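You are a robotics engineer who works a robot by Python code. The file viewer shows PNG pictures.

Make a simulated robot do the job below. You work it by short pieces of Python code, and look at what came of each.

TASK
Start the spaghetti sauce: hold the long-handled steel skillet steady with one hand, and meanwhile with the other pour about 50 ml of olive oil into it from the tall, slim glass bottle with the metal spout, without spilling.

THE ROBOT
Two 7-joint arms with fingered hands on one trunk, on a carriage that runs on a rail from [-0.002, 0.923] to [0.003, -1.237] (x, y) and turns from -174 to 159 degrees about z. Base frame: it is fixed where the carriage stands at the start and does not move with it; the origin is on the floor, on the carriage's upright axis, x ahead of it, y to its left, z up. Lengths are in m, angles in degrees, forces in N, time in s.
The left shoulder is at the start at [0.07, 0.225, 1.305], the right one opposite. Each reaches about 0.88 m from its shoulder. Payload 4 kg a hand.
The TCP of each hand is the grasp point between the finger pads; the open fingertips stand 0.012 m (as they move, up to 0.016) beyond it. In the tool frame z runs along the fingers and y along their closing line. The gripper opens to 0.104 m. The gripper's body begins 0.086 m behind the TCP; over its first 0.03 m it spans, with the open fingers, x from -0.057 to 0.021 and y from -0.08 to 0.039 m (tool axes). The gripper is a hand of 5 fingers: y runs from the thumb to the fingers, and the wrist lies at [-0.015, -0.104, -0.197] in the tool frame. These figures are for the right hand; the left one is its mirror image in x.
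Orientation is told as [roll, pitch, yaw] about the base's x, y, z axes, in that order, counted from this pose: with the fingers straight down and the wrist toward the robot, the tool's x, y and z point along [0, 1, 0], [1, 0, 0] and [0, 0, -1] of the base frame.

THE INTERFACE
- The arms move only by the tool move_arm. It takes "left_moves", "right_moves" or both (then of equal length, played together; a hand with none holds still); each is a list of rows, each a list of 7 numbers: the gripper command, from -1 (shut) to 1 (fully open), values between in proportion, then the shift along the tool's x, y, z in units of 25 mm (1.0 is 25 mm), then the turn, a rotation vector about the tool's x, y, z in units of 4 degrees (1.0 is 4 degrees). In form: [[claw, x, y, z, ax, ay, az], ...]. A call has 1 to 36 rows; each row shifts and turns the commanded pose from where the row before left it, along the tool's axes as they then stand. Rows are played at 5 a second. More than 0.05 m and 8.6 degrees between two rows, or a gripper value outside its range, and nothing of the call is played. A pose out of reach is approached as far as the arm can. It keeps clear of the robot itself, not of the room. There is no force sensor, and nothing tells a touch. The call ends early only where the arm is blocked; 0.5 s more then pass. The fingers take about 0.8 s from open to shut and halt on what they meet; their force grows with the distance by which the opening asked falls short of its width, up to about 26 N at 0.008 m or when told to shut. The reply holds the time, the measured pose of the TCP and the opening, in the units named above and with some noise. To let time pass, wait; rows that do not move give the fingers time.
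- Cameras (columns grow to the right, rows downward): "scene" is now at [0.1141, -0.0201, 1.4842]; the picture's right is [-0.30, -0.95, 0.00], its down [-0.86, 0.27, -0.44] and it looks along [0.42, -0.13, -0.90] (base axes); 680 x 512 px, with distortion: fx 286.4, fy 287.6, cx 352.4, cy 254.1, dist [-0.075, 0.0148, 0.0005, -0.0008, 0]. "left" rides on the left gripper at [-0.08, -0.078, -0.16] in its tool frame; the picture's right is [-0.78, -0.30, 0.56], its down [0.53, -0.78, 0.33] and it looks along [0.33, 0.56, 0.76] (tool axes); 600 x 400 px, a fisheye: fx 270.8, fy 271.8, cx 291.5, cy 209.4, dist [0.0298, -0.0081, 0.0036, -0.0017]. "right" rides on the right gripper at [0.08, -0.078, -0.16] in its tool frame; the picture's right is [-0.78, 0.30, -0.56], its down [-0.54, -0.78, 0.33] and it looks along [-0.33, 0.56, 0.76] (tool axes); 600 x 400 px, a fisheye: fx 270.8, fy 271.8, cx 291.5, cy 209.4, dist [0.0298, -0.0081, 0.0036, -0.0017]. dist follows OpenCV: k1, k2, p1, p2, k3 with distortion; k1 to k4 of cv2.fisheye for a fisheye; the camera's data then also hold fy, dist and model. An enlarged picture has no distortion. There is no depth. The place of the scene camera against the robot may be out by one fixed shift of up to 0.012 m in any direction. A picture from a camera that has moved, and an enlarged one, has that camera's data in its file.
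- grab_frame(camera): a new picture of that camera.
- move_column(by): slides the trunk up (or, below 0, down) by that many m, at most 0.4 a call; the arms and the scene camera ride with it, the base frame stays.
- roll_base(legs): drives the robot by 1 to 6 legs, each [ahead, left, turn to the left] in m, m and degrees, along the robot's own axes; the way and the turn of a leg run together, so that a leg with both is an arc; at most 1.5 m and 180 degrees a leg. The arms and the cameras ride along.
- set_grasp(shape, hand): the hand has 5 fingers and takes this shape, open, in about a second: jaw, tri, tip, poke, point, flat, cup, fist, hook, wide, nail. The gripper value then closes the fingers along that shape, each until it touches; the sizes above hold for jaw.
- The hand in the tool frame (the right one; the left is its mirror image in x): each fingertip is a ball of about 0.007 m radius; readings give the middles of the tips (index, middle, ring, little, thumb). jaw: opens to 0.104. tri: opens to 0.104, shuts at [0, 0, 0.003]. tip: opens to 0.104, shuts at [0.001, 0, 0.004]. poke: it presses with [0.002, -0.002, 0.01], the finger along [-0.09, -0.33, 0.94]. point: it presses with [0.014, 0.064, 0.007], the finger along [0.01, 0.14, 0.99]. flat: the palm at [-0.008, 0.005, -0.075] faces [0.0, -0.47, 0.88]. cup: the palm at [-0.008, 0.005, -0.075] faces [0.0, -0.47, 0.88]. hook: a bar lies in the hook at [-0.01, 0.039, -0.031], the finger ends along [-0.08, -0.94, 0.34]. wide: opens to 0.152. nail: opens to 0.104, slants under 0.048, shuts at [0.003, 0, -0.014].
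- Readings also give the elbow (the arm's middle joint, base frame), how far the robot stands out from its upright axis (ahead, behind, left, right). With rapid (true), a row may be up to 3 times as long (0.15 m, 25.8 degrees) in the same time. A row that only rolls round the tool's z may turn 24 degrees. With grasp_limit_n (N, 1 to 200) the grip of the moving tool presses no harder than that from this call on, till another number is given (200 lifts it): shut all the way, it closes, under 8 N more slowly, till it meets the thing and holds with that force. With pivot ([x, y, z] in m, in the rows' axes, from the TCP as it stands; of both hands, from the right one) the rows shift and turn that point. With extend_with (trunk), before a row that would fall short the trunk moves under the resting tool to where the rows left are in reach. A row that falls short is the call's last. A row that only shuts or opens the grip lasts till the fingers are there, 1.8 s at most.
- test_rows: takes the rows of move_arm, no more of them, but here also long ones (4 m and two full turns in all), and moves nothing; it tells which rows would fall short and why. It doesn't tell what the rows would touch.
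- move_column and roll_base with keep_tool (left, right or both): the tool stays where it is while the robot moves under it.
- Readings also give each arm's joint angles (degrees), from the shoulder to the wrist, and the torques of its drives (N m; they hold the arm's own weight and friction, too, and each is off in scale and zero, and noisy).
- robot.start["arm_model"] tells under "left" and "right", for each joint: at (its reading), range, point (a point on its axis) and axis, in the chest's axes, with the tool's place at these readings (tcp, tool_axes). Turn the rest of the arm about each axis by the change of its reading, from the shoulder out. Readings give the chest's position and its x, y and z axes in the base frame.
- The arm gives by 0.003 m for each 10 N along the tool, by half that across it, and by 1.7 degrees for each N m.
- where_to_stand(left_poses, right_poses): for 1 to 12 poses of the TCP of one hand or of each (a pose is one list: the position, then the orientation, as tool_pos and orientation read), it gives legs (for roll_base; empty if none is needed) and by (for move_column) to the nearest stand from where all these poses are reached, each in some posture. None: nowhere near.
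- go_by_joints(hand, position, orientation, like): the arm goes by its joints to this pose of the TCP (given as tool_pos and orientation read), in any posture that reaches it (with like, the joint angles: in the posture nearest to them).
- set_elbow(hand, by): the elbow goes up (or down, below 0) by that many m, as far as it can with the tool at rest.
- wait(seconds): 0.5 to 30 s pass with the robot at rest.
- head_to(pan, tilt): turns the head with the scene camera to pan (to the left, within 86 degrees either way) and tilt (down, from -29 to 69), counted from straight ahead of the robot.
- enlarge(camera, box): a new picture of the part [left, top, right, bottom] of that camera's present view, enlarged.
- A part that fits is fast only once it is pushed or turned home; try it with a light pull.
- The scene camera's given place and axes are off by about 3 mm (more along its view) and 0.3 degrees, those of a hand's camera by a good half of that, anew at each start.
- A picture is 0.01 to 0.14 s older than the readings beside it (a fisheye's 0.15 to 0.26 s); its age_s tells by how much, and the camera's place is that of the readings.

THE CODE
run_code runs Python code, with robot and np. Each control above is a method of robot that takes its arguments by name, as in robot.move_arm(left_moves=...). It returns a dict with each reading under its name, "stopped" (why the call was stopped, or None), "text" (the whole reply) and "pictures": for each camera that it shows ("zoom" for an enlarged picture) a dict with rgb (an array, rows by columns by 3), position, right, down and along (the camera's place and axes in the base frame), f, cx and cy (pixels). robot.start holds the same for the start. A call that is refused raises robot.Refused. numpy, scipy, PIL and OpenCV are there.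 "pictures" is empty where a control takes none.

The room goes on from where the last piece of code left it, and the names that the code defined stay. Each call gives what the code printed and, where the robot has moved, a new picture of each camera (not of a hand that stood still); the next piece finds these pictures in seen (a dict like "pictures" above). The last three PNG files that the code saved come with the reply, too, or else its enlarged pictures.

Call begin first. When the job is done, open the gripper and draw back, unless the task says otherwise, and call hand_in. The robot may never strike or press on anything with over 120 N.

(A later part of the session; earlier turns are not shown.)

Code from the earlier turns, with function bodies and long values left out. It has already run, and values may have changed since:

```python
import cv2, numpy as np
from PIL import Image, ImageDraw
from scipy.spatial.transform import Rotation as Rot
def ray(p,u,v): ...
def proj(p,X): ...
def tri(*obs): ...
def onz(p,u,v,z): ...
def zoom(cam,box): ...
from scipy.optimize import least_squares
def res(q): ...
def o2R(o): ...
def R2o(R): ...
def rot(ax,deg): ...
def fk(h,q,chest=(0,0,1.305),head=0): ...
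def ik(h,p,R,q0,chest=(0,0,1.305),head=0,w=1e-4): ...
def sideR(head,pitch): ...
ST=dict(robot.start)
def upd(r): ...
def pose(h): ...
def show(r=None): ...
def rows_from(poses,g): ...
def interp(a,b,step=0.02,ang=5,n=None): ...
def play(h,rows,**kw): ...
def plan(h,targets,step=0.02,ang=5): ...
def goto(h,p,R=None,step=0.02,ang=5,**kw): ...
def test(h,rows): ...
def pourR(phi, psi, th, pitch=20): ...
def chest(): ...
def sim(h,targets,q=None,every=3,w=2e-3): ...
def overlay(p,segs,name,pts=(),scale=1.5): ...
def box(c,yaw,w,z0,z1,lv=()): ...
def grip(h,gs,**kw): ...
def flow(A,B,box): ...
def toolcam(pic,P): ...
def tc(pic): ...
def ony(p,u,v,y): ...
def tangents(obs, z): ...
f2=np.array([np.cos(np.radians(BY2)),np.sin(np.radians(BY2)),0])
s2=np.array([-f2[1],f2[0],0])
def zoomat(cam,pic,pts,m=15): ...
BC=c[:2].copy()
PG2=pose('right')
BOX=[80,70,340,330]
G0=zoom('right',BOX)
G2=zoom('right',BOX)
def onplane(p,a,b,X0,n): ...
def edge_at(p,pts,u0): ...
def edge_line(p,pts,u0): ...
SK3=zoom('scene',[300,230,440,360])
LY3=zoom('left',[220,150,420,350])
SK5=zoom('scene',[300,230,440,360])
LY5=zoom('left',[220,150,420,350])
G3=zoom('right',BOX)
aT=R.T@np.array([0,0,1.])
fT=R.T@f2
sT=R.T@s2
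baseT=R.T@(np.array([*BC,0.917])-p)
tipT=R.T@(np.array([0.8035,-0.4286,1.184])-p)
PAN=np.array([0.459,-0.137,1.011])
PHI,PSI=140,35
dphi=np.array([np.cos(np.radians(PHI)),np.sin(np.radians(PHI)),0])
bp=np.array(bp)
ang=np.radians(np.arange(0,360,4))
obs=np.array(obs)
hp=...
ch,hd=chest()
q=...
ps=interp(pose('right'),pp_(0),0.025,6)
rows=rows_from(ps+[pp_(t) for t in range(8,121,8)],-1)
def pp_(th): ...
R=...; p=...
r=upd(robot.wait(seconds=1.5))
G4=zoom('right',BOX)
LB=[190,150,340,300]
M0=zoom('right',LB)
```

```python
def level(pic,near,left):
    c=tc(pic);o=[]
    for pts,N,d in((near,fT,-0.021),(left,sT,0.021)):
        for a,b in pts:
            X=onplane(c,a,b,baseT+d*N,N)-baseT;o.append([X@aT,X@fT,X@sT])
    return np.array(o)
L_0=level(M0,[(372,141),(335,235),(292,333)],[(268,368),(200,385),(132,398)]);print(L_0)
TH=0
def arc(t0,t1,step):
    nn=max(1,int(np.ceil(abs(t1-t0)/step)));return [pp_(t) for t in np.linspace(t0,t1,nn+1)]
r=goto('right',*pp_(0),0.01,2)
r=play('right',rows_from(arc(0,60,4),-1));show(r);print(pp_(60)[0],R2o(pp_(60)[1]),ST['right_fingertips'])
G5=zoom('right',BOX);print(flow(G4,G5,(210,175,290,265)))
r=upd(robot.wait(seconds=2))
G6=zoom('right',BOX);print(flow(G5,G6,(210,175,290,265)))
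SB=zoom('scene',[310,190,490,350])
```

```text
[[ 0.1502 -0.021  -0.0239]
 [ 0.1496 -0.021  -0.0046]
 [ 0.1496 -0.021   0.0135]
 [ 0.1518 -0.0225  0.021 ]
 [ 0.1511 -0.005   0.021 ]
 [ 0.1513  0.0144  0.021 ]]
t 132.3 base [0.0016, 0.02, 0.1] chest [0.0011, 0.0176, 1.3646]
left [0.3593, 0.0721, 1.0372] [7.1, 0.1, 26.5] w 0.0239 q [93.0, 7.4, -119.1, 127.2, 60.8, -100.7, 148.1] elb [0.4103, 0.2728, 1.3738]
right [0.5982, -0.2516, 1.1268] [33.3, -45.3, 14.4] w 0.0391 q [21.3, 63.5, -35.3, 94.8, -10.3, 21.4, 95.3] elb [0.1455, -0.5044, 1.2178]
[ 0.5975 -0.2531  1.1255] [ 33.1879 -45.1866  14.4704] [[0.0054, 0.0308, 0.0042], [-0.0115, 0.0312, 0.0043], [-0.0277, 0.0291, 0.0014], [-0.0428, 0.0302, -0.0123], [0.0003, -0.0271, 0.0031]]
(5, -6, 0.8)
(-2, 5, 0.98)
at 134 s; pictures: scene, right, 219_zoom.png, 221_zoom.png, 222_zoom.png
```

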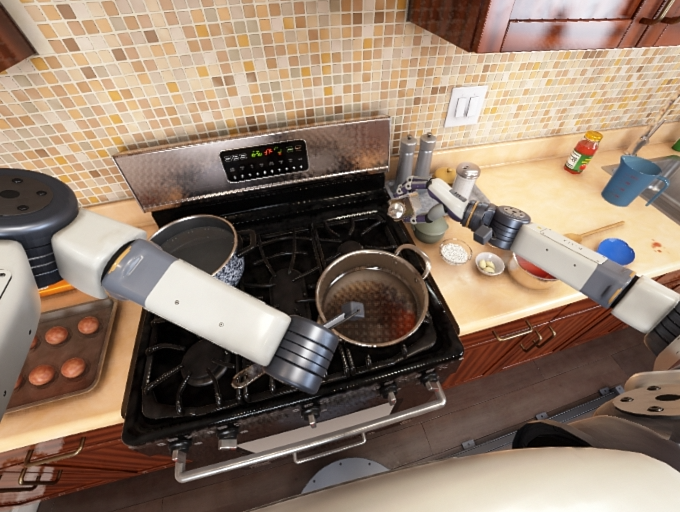

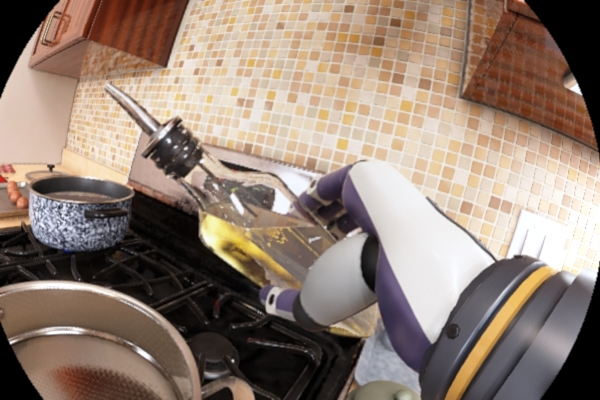

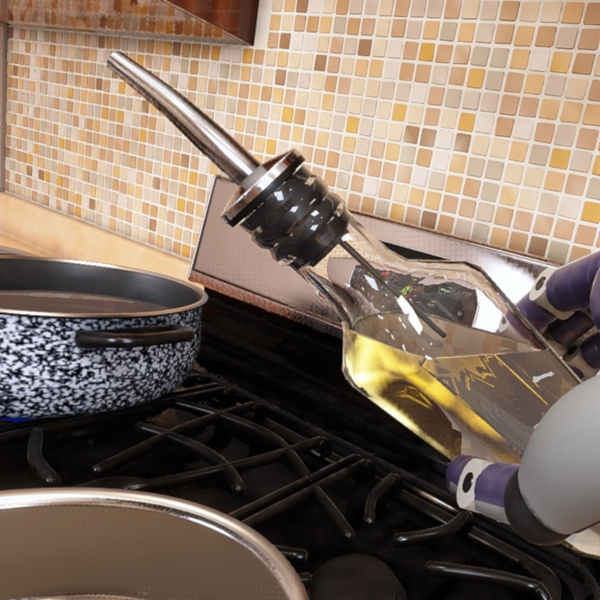

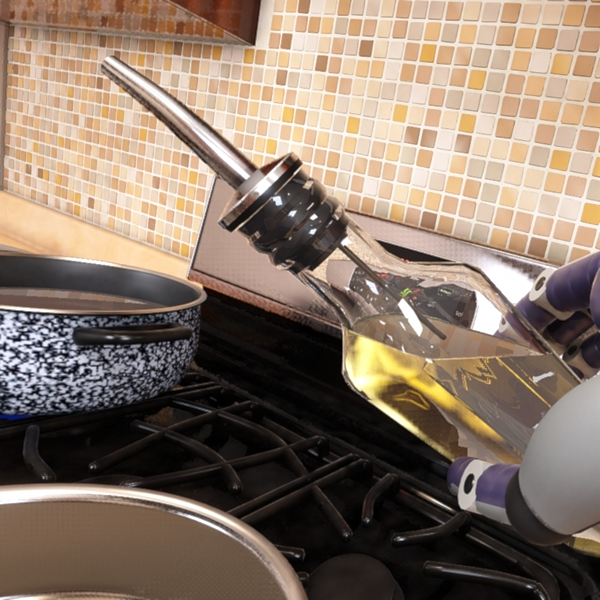

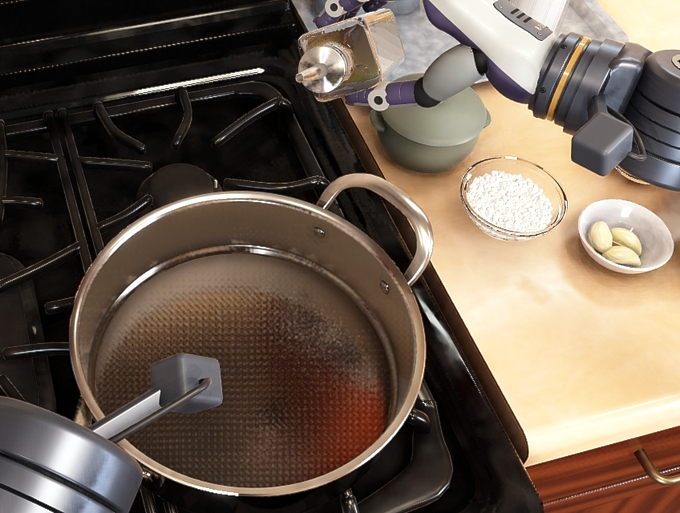

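```python
t,e=tri((SB,299,77),(G6,106,63));print('tip',t,e,'dist from centre',np.linalg.norm((t-PAN)[:2]))
assert np.linalg.norm((t-PAN)[:2])<0.06
Z0=[-1,0,0,0,0,0,0]
t0=ST['clock']
r=play('right',rows_from(arc(60,105,7.6),-1)+[Z0]*4+rows_from(arc(105,60,7.6),-1));show(r);print(ST['clock']-t0)
G7=zoom('right',BOX);print(flow(G6,G7,(210,175,290,265)))
r=upd(robot.wait(seconds=1))
r=play('right',rows_from(arc(60,0,5),-1));r=upd(robot.wait(seconds=1.5));show(r)
M1=zoom('right',LB)
SK6=zoom('scene',[300,230,440,360])
```

```text
tip [ 0.4934 -0.1676  1.215 ] [0.0037 0.0037] dist from centre 0.046069310823829084
t 137.9 base [0.0016, 0.02, 0.1] chest [0.0008, 0.0178, 1.3643]
left [0.3591, 0.0723, 1.0373] [7.1, 0.1, 26.5] w 0.0234 q [93.1, 7.4, -119.1, 127.2, 60.8, -100.7, 148.1] elb [0.4103, 0.2728, 1.3738]
right [0.5982, -0.2513, 1.1271] [33.1, -45.3, 14.5] w 0.039 q [21.2, 63.4, -34.9, 94.8, -10.9, 21.5, 95.6] elb [0.1466, -0.5031, 1.2198]
3.5999999999999943
(2, -4, 0.97)
t 143.2 base [0.0016, 0.02, 0.1] chest [0.0009, 0.0177, 1.3643]
left [0.3591, 0.0723, 1.0373] [7.1, 0.1, 26.5] w 0.0234 q [93.1, 7.4, -119.1, 127.3, 60.8, -100.7, 148.1] elb [0.4103, 0.2728, 1.3738]
right [0.5875, -0.2446, 1.2061] [78.0, -0.2, -5.1] w 0.0389 q [54.3, 73.6, -68.8, 95.6, -7.4, 25.5, 164.0] elb [0.1667, -0.5237, 1.3061]
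at 143 s; pictures: scene, right, 225_zoom.png, 229_zoom.png, 230_zoom.png
```

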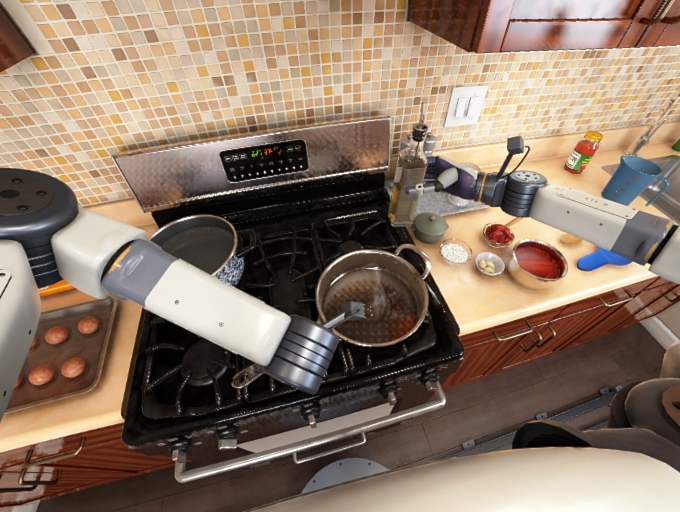

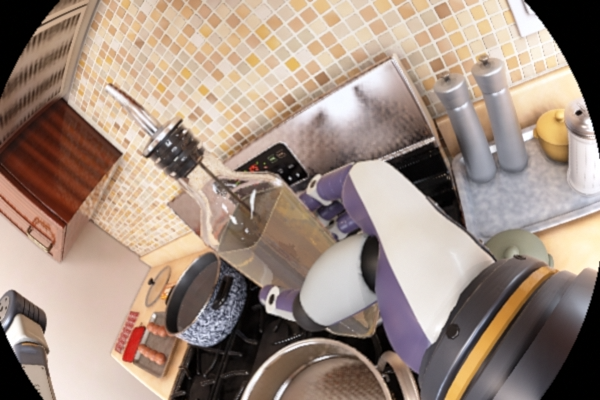

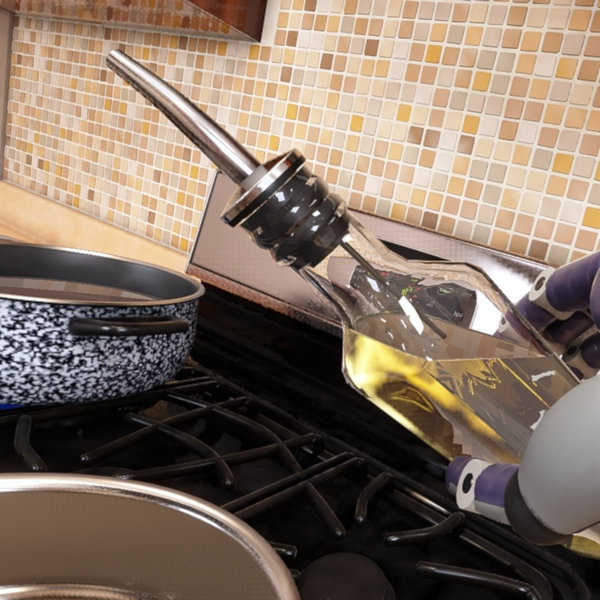

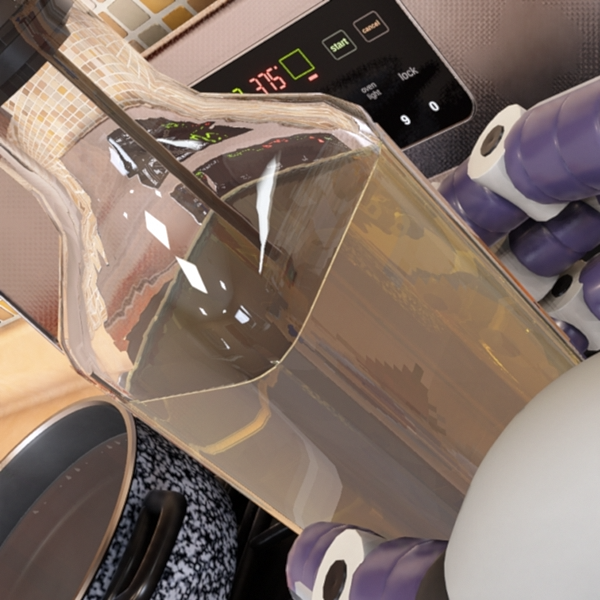

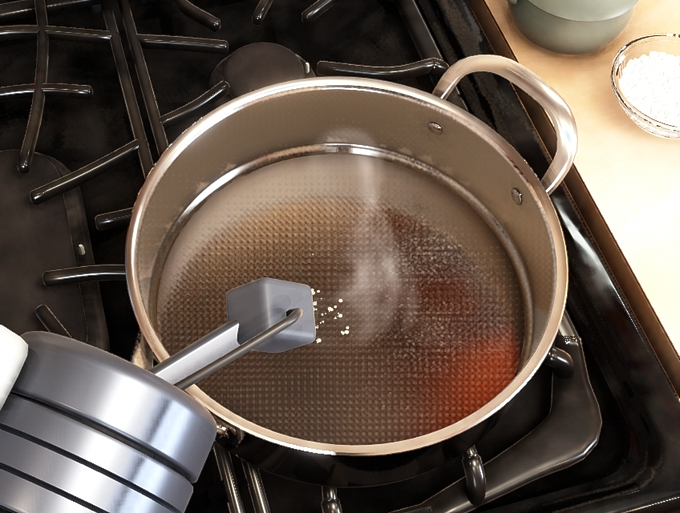

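```python
L_1=level(M1,[(378,148),(338,240),(294,342)],[(268,375),(200,391),(136,402)]);print(L_1[:,0],L_0[:,0].mean()-L_1[:,0].mean())
r=goto('right',*pp_(0),0.01,2)
r=play('right',rows_from(arc(0,60,5),-1))
t0=ST['clock']
r=play('right',rows_from(arc(60,120,7.6),-1)+[Z0]*3);t1=ST['clock'];P120=(list(ST['right_tool_pos']),list(ST['right_orientation']))
A=robot.grab_frame(camera='right')['pictures']['right'];Bq=robot.grab_frame(camera='left')['pictures']['left']
r=play('right',rows_from(arc(120,60,7.6),-1));t2=ST['clock'];print(t0,t1,t2,P120,pp_(120)[0])
r=upd(robot.wait(seconds=1))
r=play('right',rows_from(arc(60,0,5),-1));r=upd(robot.wait(seconds=1.5));show(r)
M2=zoom('right',LB);SK7=zoom('scene',[300,230,440,360])
Image.fromarray(np.vstack([A['rgb'],Bq['rgb']])).resize((900,1200),Image.LANCZOS).save('a.png');Image.fromarray(M2['rgb']).save('b.png');Image.fromarray(SK7['rgb']).save('c.png')
```

```text
[0.1486 0.1487 0.1487 0.1504 0.1498 0.1501] 0.0012189903440092686
146.7 149.1 153.1 ([0.5975, -0.2504, 1.1325], [-57.0, -45.2, 85.5]) [ 0.596  -0.2519  1.1342]
t 158.5 base [0.0016, 0.02, 0.1] chest [-0.0002, 0.0185, 1.366]
left [0.3592, 0.072, 1.0371] [7.1, 0.0, 26.5] w 0.0239 q [93.0, 7.3, -119.2, 127.2, 60.7, -100.7, 148.1] elb [0.4103, 0.2728, 1.3738]
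right [0.5892, -0.2441, 1.2017] [78.1, -0.1, -4.6] w 0.0391 q [54.5, 73.1, -69.4, 94.7, -6.9, 26.1, 163.3] elb [0.1696, -0.5276, 1.3025]
at 158 s; pictures: scene, right, a.png, b.png, c.png
```

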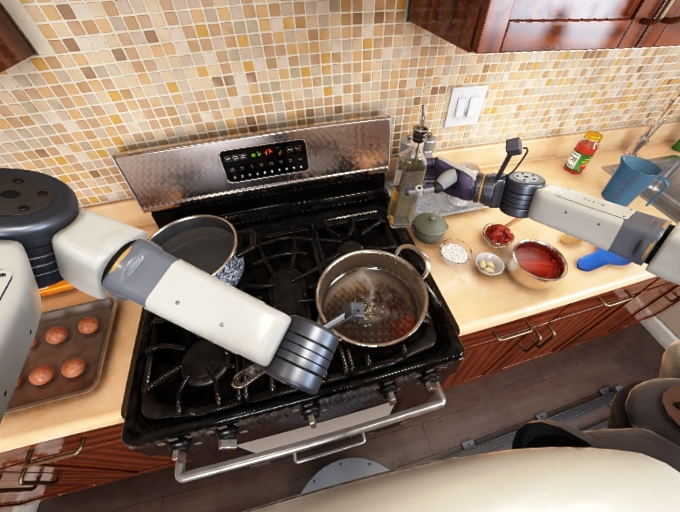

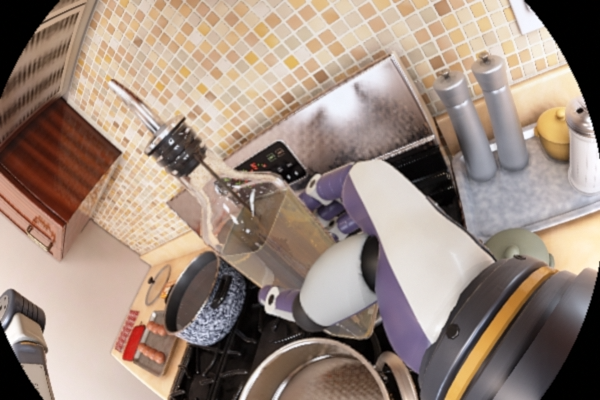

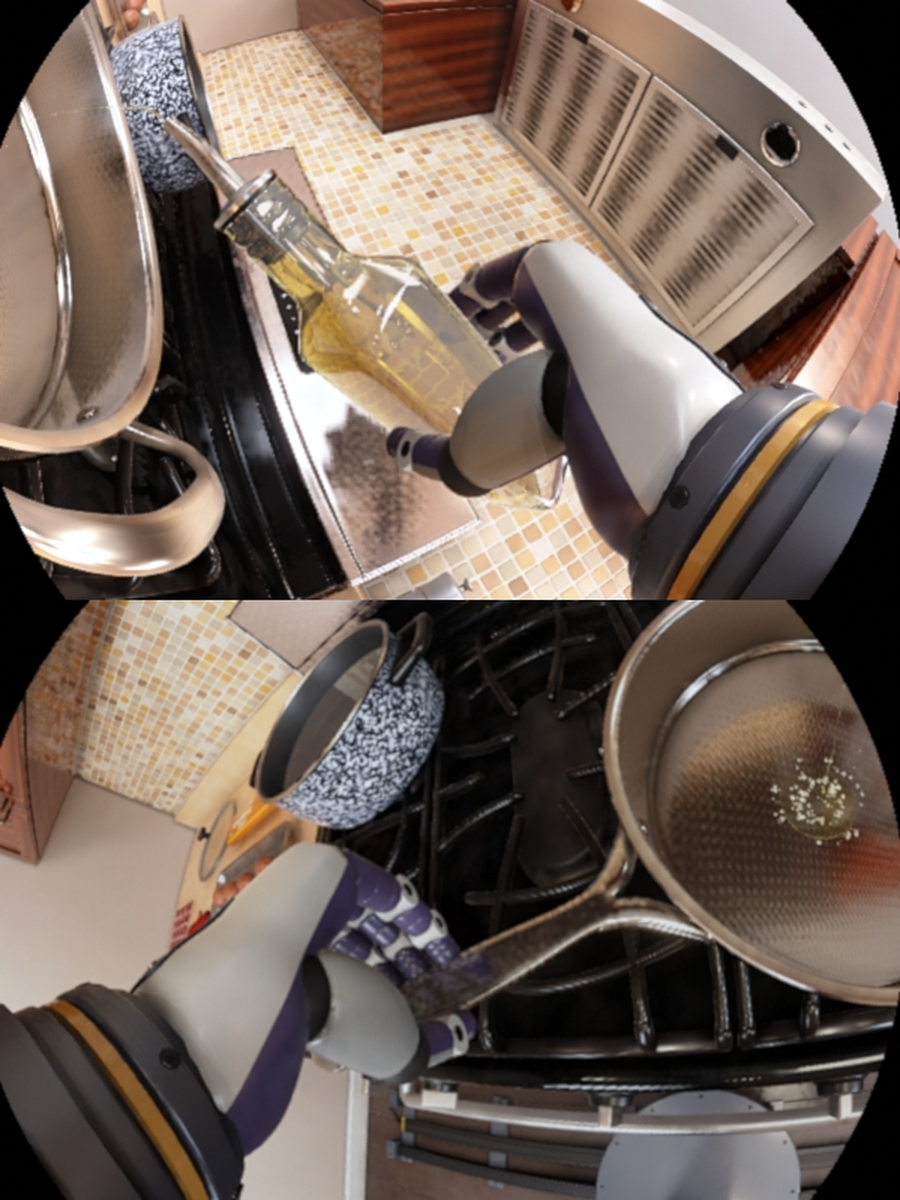

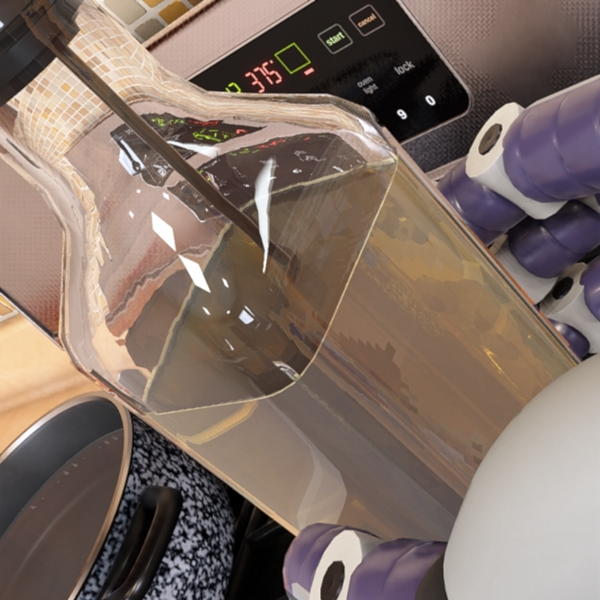

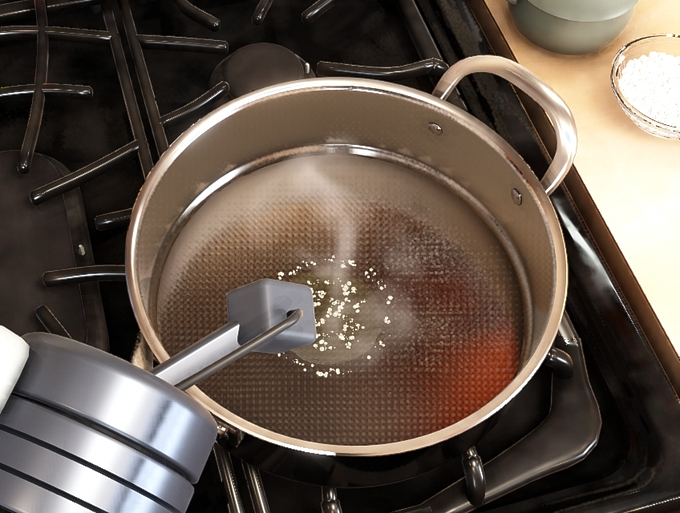

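```python
L_2=level(M2,[(395,162),(355,256),(312,358)],[(285,390),(215,406),(150,414)]);print(L_2[:,0],L_0[:,0].mean()-L_2[:,0].mean())
def pour(sec,th=120):
    goto('right',*pp_(0),0.01,2)
    play('right',rows_from(arc(0,60,5),-1))
    t0=ST['clock']
    play('right',rows_from(arc(60,th,7.6),-1));t1=ST['clock']
    upd(robot.wait(seconds=sec));t2=ST['clock'];wl=ST['left_gripper_width']
    play('right',rows_from(arc(th,60,7.6),-1));t3=ST['clock'];print('times',t0,t1,t2,t3,'left w',wl)
    upd(robot.wait(seconds=1))
    play('right',rows_from(arc(60,0,5),-1));r=upd(robot.wait(seconds=1.5));show(r)
pour(12)
G8=zoom('right',BOX);print(flow(G4,G8,(210,175,290,265)))
M3=zoom('right',LB);SK8=zoom('scene',[300,230,440,360])
```

```text
[0.1445 0.1447 0.1449 0.1464 0.1456 0.1464] 0.005178501014408171
times 161.7 163.8 176.3 178.8 left w 0.0239
t 184.5 base [0.0016, 0.02, 0.1] chest [0.0005, 0.0189, 1.3659]
left [0.3594, 0.0721, 1.0371] [7.1, 0.1, 26.5] w 0.0238 q [92.9, 7.3, -119.3, 127.1, 60.6, -100.7, 148.1] elb [0.4103, 0.2728, 1.3738]
right [0.5859, -0.2443, 1.2045] [77.8, 0.2, -5.4] w 0.039 q [54.4, 74.0, -69.4, 96.0, -7.0, 25.1, 163.8] elb [0.1669, -0.5273, 1.3062]
(16, -4, 0.87)
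at 184 s; pictures: scene, right, 252_zoom.png, 253_zoom.png, 254_zoom.png
```

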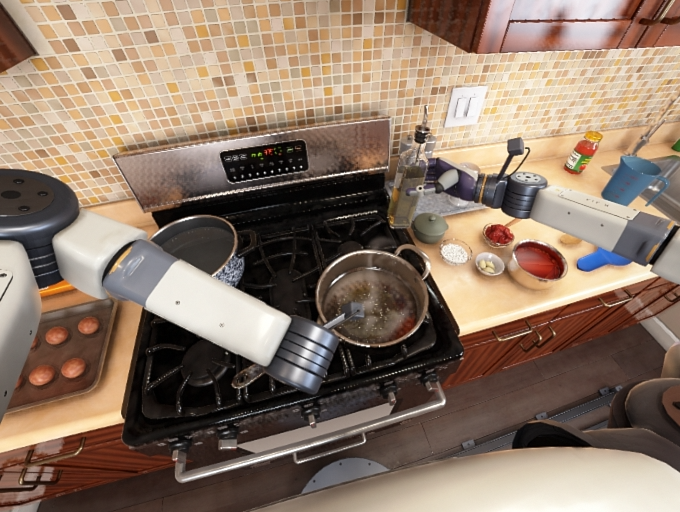

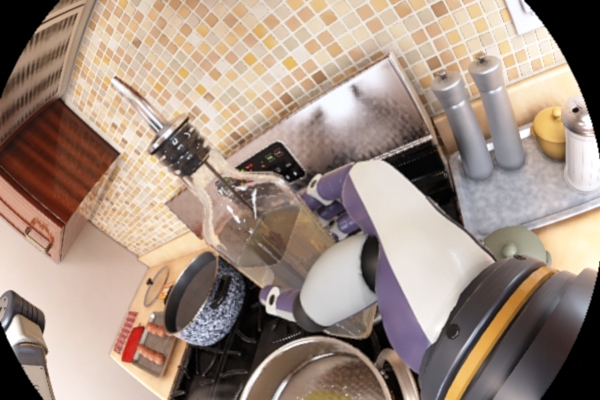

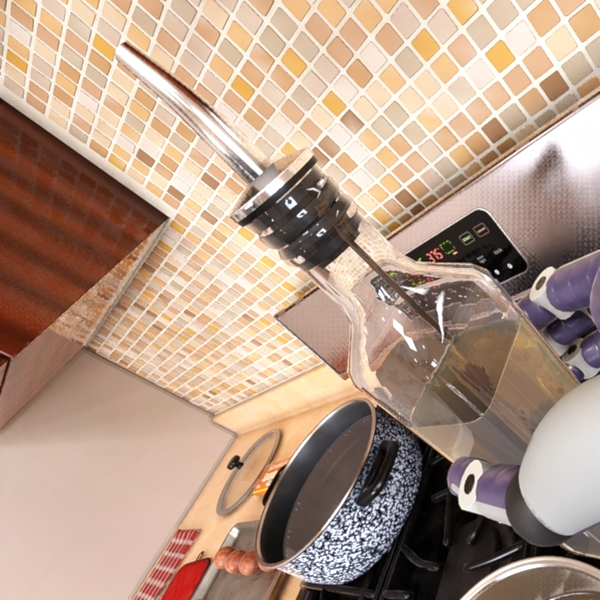

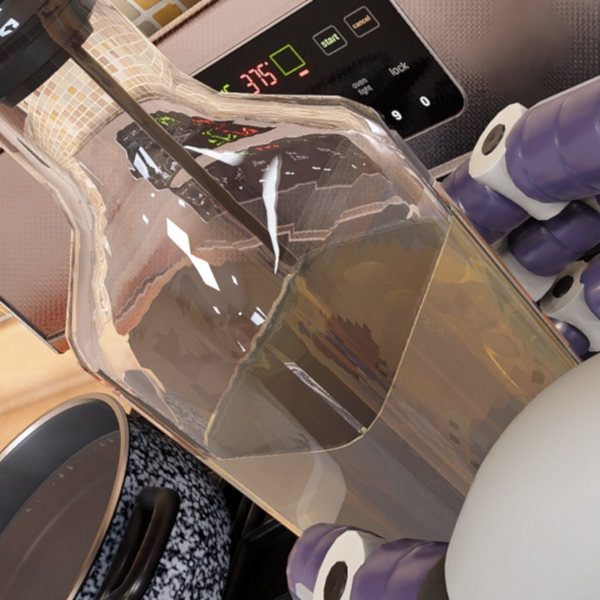

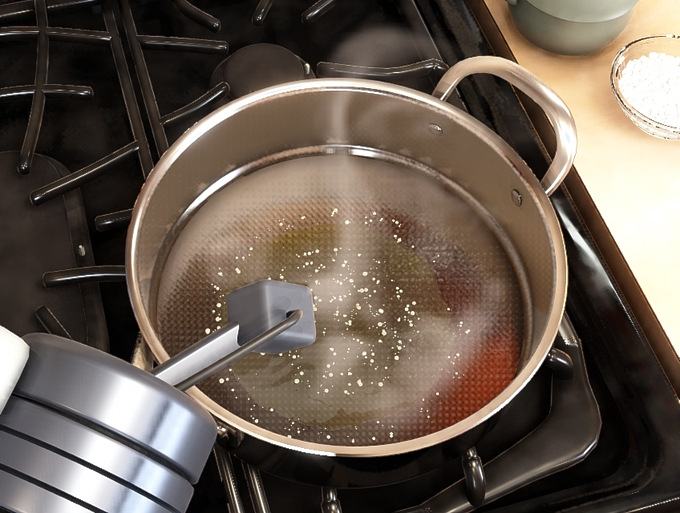

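```python
Rb0=np.stack([fT,sT,aT],1)   # bottle frame (f,s,a) in the tool frame
def bpose(x):
    Rr=Rot.from_rotvec(x[0]*fT+x[1]*sT).as_matrix();piv=np.array([0,0,0.003])
    return piv+Rr@(baseT+x[2]*aT-piv),Rr@Rb0
def fitpose(pic,tip,capL,capR,model=None):
    c=tc(pic);capc=(np.array(capL)+capR)/2
    def f(x):
        o,Rb=bpose(x);P=[o+Rb@m for m in (model if model is not None else [[0.0041,-0.0006,0.267],[0,0,0.224]])]
        uv=proj(c,P);return np.r_[uv[0]-tip,uv[1]-capc]
    s=least_squares(f,[0,0,0]);return s.x,s.fun
def level2(pic,near,left,x):
    c=tc(pic);o,Rb=bpose(x);out=[]
    for pts,N,d in((near,Rb[:,0],-0.021),(left,Rb[:,1],0.021)):
        for a,b in pts: out.append(Rb.T@(onplane(c,a,b,o+d*N,N)-o))
    return np.array(out)
xg0,e=fitpose(G0,(83,84),(205,231),(275,167));print('at grasp',np.degrees(xg0[:2]),xg0[2],e)
x0,e=fitpose(G4,(104,69),(219,222),(294,159));print(np.degrees(x0[:2]),x0[2],e)
x3,e=fitpose(G8,(122,50),(231,215),(310,150));print(np.degrees(x3[:2]),x3[2],e)
A0=level2(M0,[(372,141),(335,235),(292,333)],[(268,368),(200,385),(132,398)],x0)
A3=level2(M3,[(449,217),(415,315),(378,417)],[(350,444),(285,454),(218,459)],x3)
print(A0,A3,A0[:,2].mean()-A3[:,2].mean(),sep='\n')
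print('uncorrected',L_0[:,0].mean()-level(M3,[(449,217),(415,315),(378,417)],[(350,444),(285,454),(218,459)])[:,0].mean())
```

```text
at grasp [1.2152 1.5807] 5.3501252435977274e-05 [ 0.2432 -0.3259 -0.3805  0.5017]
[ 2.6783 -0.4474] -0.0012156063094389468 [ 0.5424 -0.6633 -0.8552  1.0274]
[ 3.7324 -3.0593] -0.001814831802768767 [ 0.137  -0.1531 -0.2187  0.2395]
[[-0.021  -0.0214  0.153 ]
 [-0.021  -0.0022  0.1514]
 [-0.021   0.0158  0.1507]
 [-0.0181  0.021   0.15  ]
 [-0.      0.021   0.1492]
 [ 0.02    0.021   0.1492]]
[[-0.021  -0.0204  0.136 ]
 [-0.021  -0.0002  0.1344]
 [-0.021   0.0184  0.1333]
 [-0.014   0.021   0.1306]
 [ 0.0028  0.021   0.129 ]
 [ 0.0212  0.021   0.1287]]
0.01858873923238291
uncorrected 0.02029267506877519
at 184 s; pictures: none, as the robot has not moved
```

```python
p,R=pose('right');o,Rb=bpose(x3);oW=p+R@o;RbW=R@Rb
zl=(oW+RbW@[0,0,0.1324])[2];print(zl)
c=tc(M3)
def tw(a,b):
    oo,d=ray(c,a,b);oo=p+R@oo;d=R@d;X=oo+d*(zl-oo[2])/d[2];return RbW.T@(X-oW)
for nm,pts in(('near',[(449,217),(415,315),(378,417)]),('left',[(350,444),(285,454),(218,459)]),('far',[(208,435),(235,378),(262,330),(287,282)]),('right',[(310,258),(350,238),(400,222)])):
    print(nm,[tw(a,b)[:2].round(4).tolist() for a,b in pts])
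SC=robot.grab_frame(camera='scene')['pictures']['scene']
SZ=zoomat('scene',SC,[oW+RbW@[0,0,0.09],oW+RbW@[0,0,0.2]],6);print(SZ['f'])
M3b=zoom('right',[215,185,315,285])
```

```text
1.2288775049274796
near [[-0.0196, -0.0218], [-0.0198, -0.0012], [-0.0197, 0.0175]]
left [[-0.0154, 0.0218], [0.0001, 0.0223], [0.0191, 0.0219]]
far [[0.026, 0.0166], [0.0256, 0.0045], [0.0238, -0.0061], [0.0226, -0.0173]]
right [[0.0182, -0.0222], [0.0074, -0.0244], [-0.0063, -0.0245]]
2287.1
at 184 s; pictures: 257_zoom.png, 258_zoom.png
```

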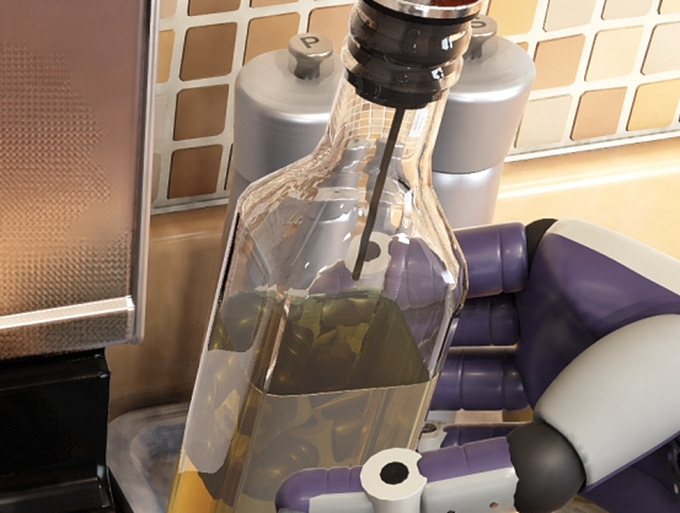

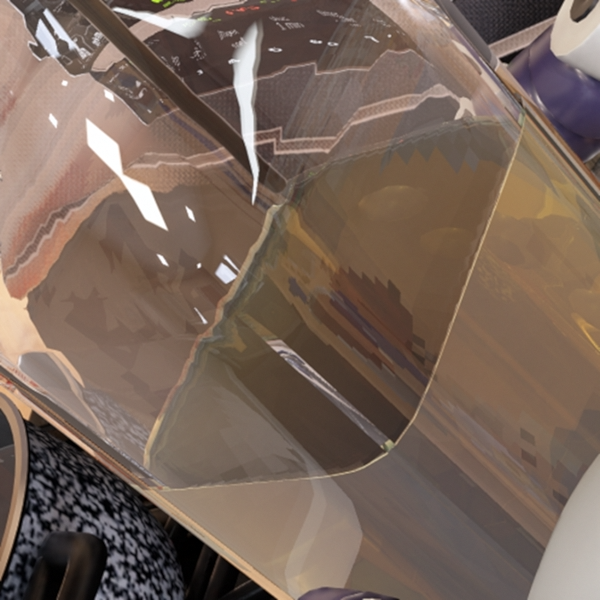

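```python
def sw(a,b,z=None):
    X=onz(SZ,a,b,zl if z is None else z);return (RbW.T@(X-oW))[:2].round(4).tolist()
for nm,pts in(('left line',[(268,394),(340,389),(420,381)]),('right line',[(240,293),(300,294),(375,292)]),('near line',[(395,305),(412,338),(427,368)]),('far line',[(248,380),(243,360)]),('silhouette',[(203,347),(439,376)])):
    print(nm,[sw(a,b) for a,b in pts])
im=Image.fromarray(SZ['rgb']).crop((170,230,490,470)).resize((1280,960),Image.LANCZOS);im.save('a.png')
```

```text
left line [[0.0245, 0.0272], [0.0065, 0.0282], [-0.014, 0.0284]]
right line [[0.0193, -0.0159], [0.0042, -0.0129], [-0.015, -0.0105]]
near line [[-0.0183, -0.004], [-0.0179, 0.0106], [-0.0174, 0.0235]]
far line [[0.0277, 0.0208], [0.0266, 0.0125]]
silhouette [[0.035, 0.0055], [-0.0193, 0.0272]]
at 184 s; pictures: a.png
```

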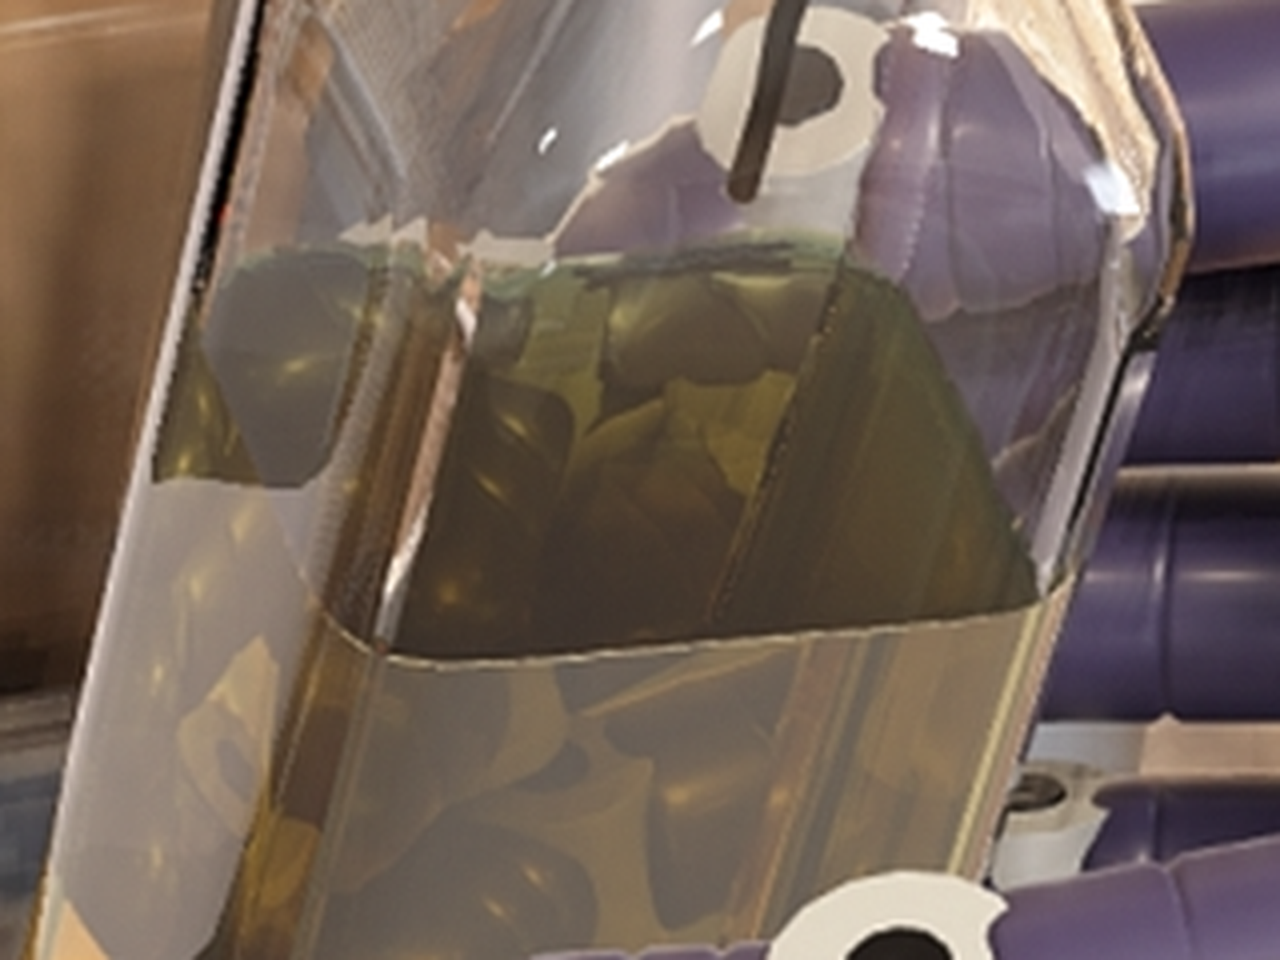

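```python
pour(7)
G9=zoom('right',BOX);print(flow(G8,G9,(220,170,300,260)))
M4=zoom('right',LB);SB4=zoom('scene',[400,110,540,260])
```

```text
times 188.1 190.3 197.8 200.5 left w 0.0237
t 205.9 base [0.0016, 0.02, 0.1] chest [-0.0002, 0.0197, 1.3651]
left [0.3594, 0.0723, 1.0371] [7.2, 0.1, 26.5] w 0.0239 q [93.0, 7.4, -119.2, 127.2, 60.7, -100.7, 148.1] elb [0.4103, 0.2728, 1.3738]
right [0.5897, -0.2437, 1.2038] [78.0, -0.1, -4.9] w 0.0387 q [55.3, 73.4, -70.1, 94.9, -6.8, 26.0, 163.5] elb [0.1692, -0.5249, 1.3042]
(5, -3, 0.95)
at 206 s; pictures: scene, right, 267_zoom.png, 268_zoom.png, 269_zoom.png
```

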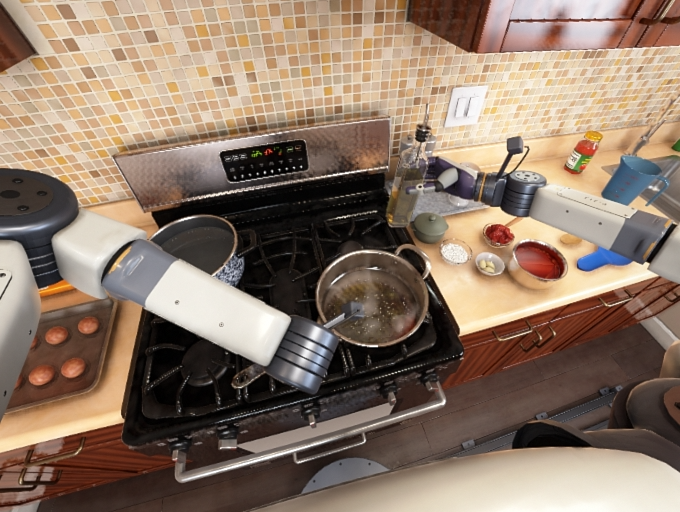

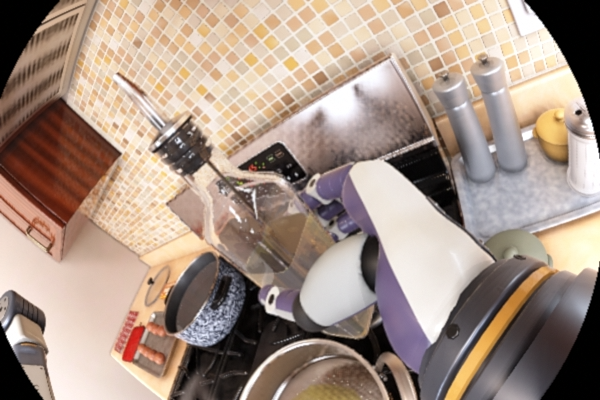

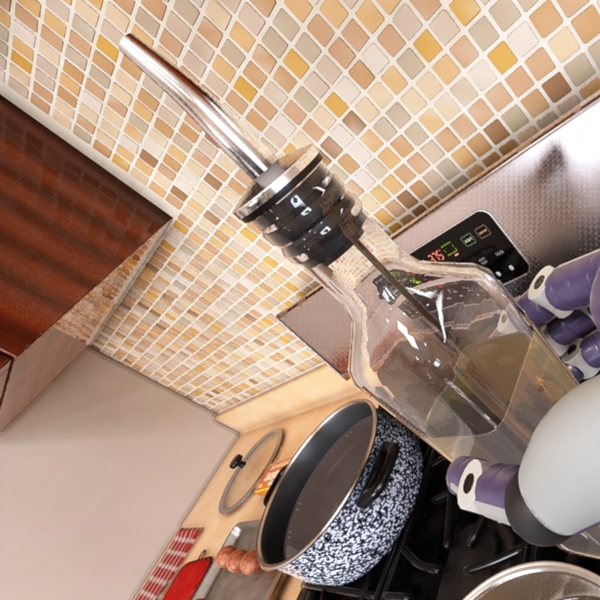

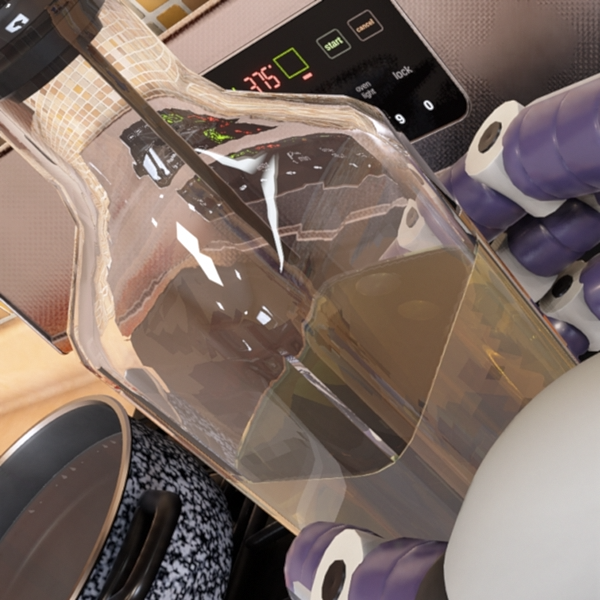

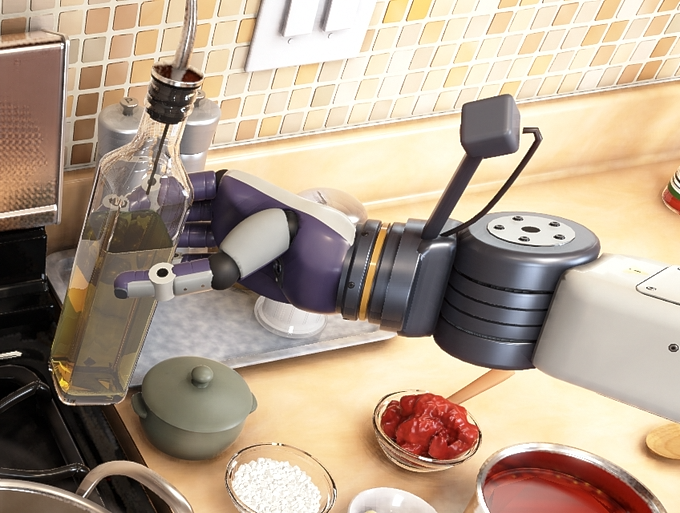

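```python
x4,e=fitpose(G9,(126,42),(235,213),(316,145));print(np.degrees(x4[:2]),x4[2],e)
N4=[(476,250),(443,352),(410,445)];Lf4=[(378,471),(310,479),(248,480)]
A4=level2(M4,N4,Lf4,x4);print(A4)
cen=lambda A:(A[0,2]+A[-1,2])/2
print('drop centre',cen(A0)-cen(A4),'mean',A0[:,2].mean()-A4[:,2].mean(),'uncorr',L_0[:,0].mean()-level(M4,N4,Lf4)[:,0].mean())
# scene check: oil line on the thumb-side face, distance from cap top and from the base edge
p,R=pose('right')
def sc(x,pts):
    o,Rb=bpose(x);oW=p+R@o;RW=R@Rb;out=[]
    for (a,b),d in pts: out.append(RW.T@(onplane(SB4,a,b,oW+(d+0.006)*RW[:,1],RW[:,1])-oW))
    return np.array(out)
s0=sc(x0,[((163,76),0),((146,212),0.021),((105,404),0.023)]);s4=sc(x4,[((178,74),0),((140,251),0.021),((92,404),0.023)])
print(s0,s4,sep='\n');print('from cap',(s4[0,2]-s4[1,2])-(s0[0,2]-s0[1,2]),'from base',(s0[1,2]-s0[2,2])-(s4[1,2]-s4[2,2]))
SK9=zoom('scene',[280,200,480,380]);LK=zoom('left',[390,20,590,280])
```

```text
[ 3.8102 -4.3409] -0.0018146748496821778 [ 0.301  -0.3262 -0.484   0.5139]
[[-0.021  -0.0196  0.1286]
 [-0.021   0.0013  0.127 ]
 [-0.021   0.0184  0.1263]
 [-0.0131  0.021   0.1233]
 [ 0.0043  0.021   0.1213]
 [ 0.0206  0.021   0.1213]]
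drop centre 0.026123753399562494 mean 0.02594376462527262 uncorr 0.028320289062279957
[[-0.0016  0.006   0.2186]
 [ 0.0033  0.027   0.1481]
 [ 0.009   0.029  -0.0012]]
[[-0.0035  0.006   0.2196]
 [ 0.0036  0.027   0.1217]
 [ 0.0125  0.029   0.0019]]
from cap 0.02738330676757343 from base 0.029447069164672032
at 206 s; pictures: 271_zoom.png, 272_zoom.png
```

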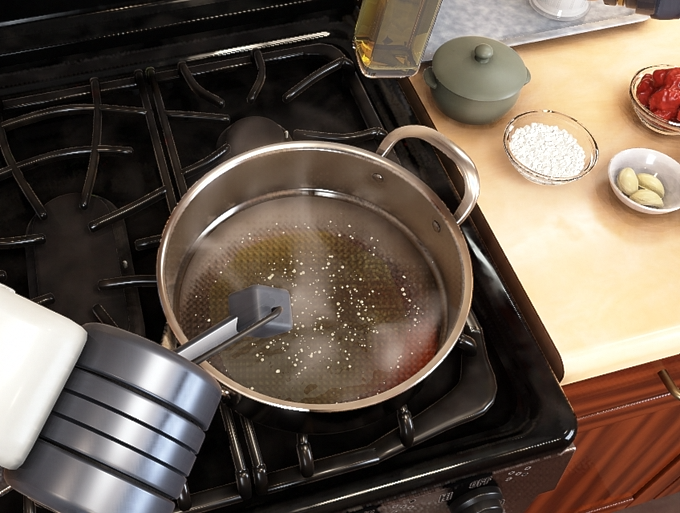

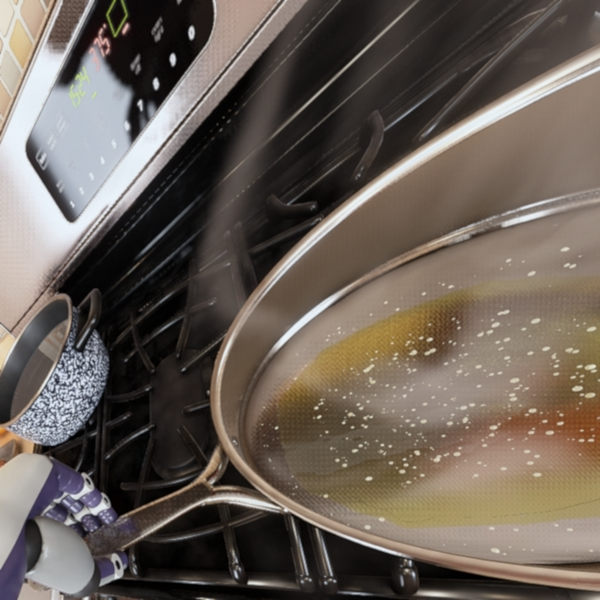

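```python
pour(0.7)
G10=zoom('right',BOX);print(flow(G9,G10,(220,170,300,260)))
M5=zoom('right',LB);SB5=zoom('scene',[400,110,540,260])
```

```text
times 209.2 211.3 212.5 215.1 left w 0.0239
t 220.6 base [0.0016, 0.02, 0.1] chest [0.0006, 0.0185, 1.3644]
left [0.3593, 0.0722, 1.037] [7.1, 0.1, 26.5] w 0.0236 q [93.1, 7.4, -119.1, 127.2, 60.8, -100.7, 148.1] elb [0.408, 0.2732, 1.3709]
right [0.5872, -0.2459, 1.2029] [77.8, 0.0, -4.8] w 0.0394 q [55.5, 73.8, -70.6, 95.2, -6.2, 26.0, 162.9] elb [0.1687, -0.5254, 1.3081]
(12, -5, 0.93)
at 221 s; pictures: scene, 281_zoom.png, 282_zoom.png, 283_zoom.png
```

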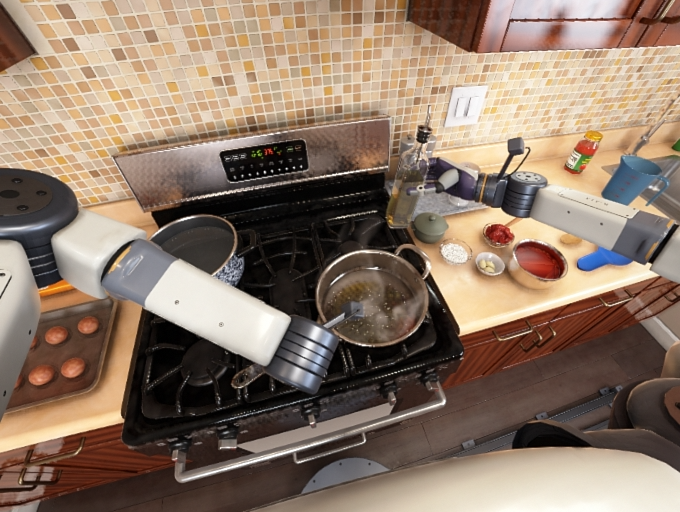

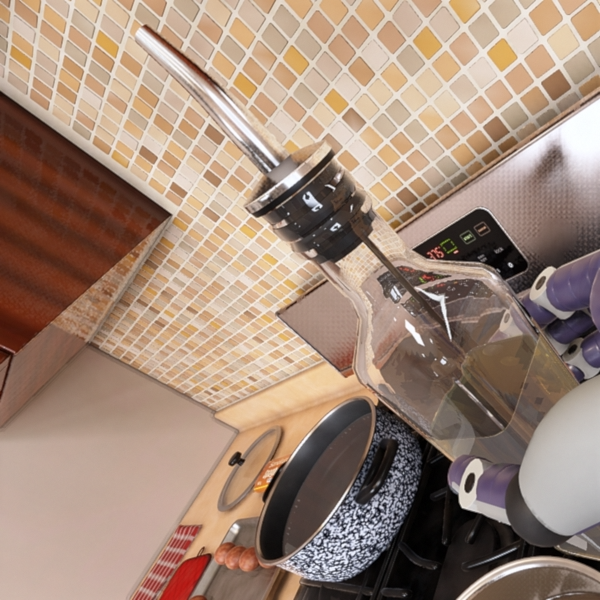

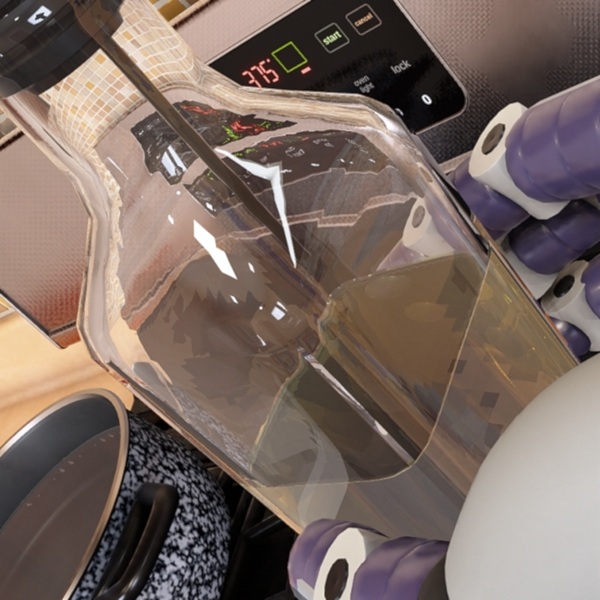

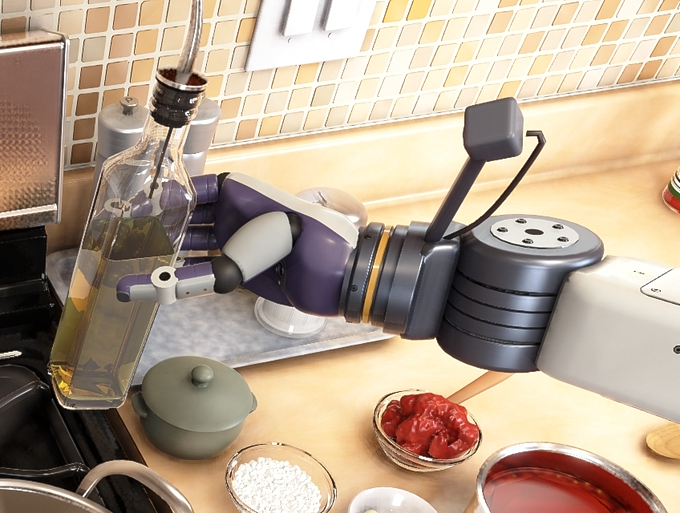

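```python
x5,e=fitpose(G10,(142,32),(246,208),(331,141));print(np.degrees(x5[:2]),x5[2],e)
N5=[(489,258),(455,362),(422,452)];Lf5=[(392,476),(325,483),(262,486)]
A5=level2(M5,N5,Lf5,x5);print('drop centre',cen(A0)-cen(A5),'uncorr',L_0[:,0].mean()-level(M5,N5,Lf5)[:,0].mean())
SB4=SB5;p,R=pose('right')
s5=sc(x5,[((182,79),0),((139,259),0.021),((89,408),0.023)]);print('scene: from cap',(s5[0,2]-s5[1,2])-(s0[0,2]-s0[1,2]),'from base',(s0[1,2]-s0[2,2])-(s5[1,2]-s5[2,2]))
r=grip('left',[-0.6,-0.5,-0.4,-0.2,0.1,0.3]);print(ST['left_gripper_width'])
pl,Rl=pose('left')
r=play('left',plan('left',[(pl+[0,0,0.09],Rl),(np.array([0.43,0.24,1.28]),o2R([0,0,5]))],0.02,4));show(r)
SK10=zoom('scene',[300,230,440,360]);print(flow(SK3,SK10,(420,60,600,200)))
```

```text
[ 4.5426 -6.1617] -0.0027208059248449616 [ 0.5776 -0.5863 -0.937   0.9306]
drop centre 0.02756332544781666 uncorr 0.03085799886595242
scene: from cap 0.029705475462529926 from base 0.0332859476729471
0.0657
t 227.3 base [0.0016, 0.02, 0.1] chest [0.0001, 0.0195, 1.3622]
left [0.429, 0.2413, 1.2795] [-0.2, 0.1, 5.0] w 0.0657 q [127.1, 64.4, -104.5, 136.9, 78.7, -82.9, 77.5] elb [0.2029, 0.5439, 1.4559]
right [0.5871, -0.2456, 1.203] [77.7, 0.0, -4.8] w 0.0397 q [55.7, 73.9, -70.7, 95.3, -6.4, 26.0, 163.2] elb [0.1689, -0.5239, 1.3018]
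(1, -1, 0.95)
at 227 s; pictures: scene, left, 287_zoom.png
```

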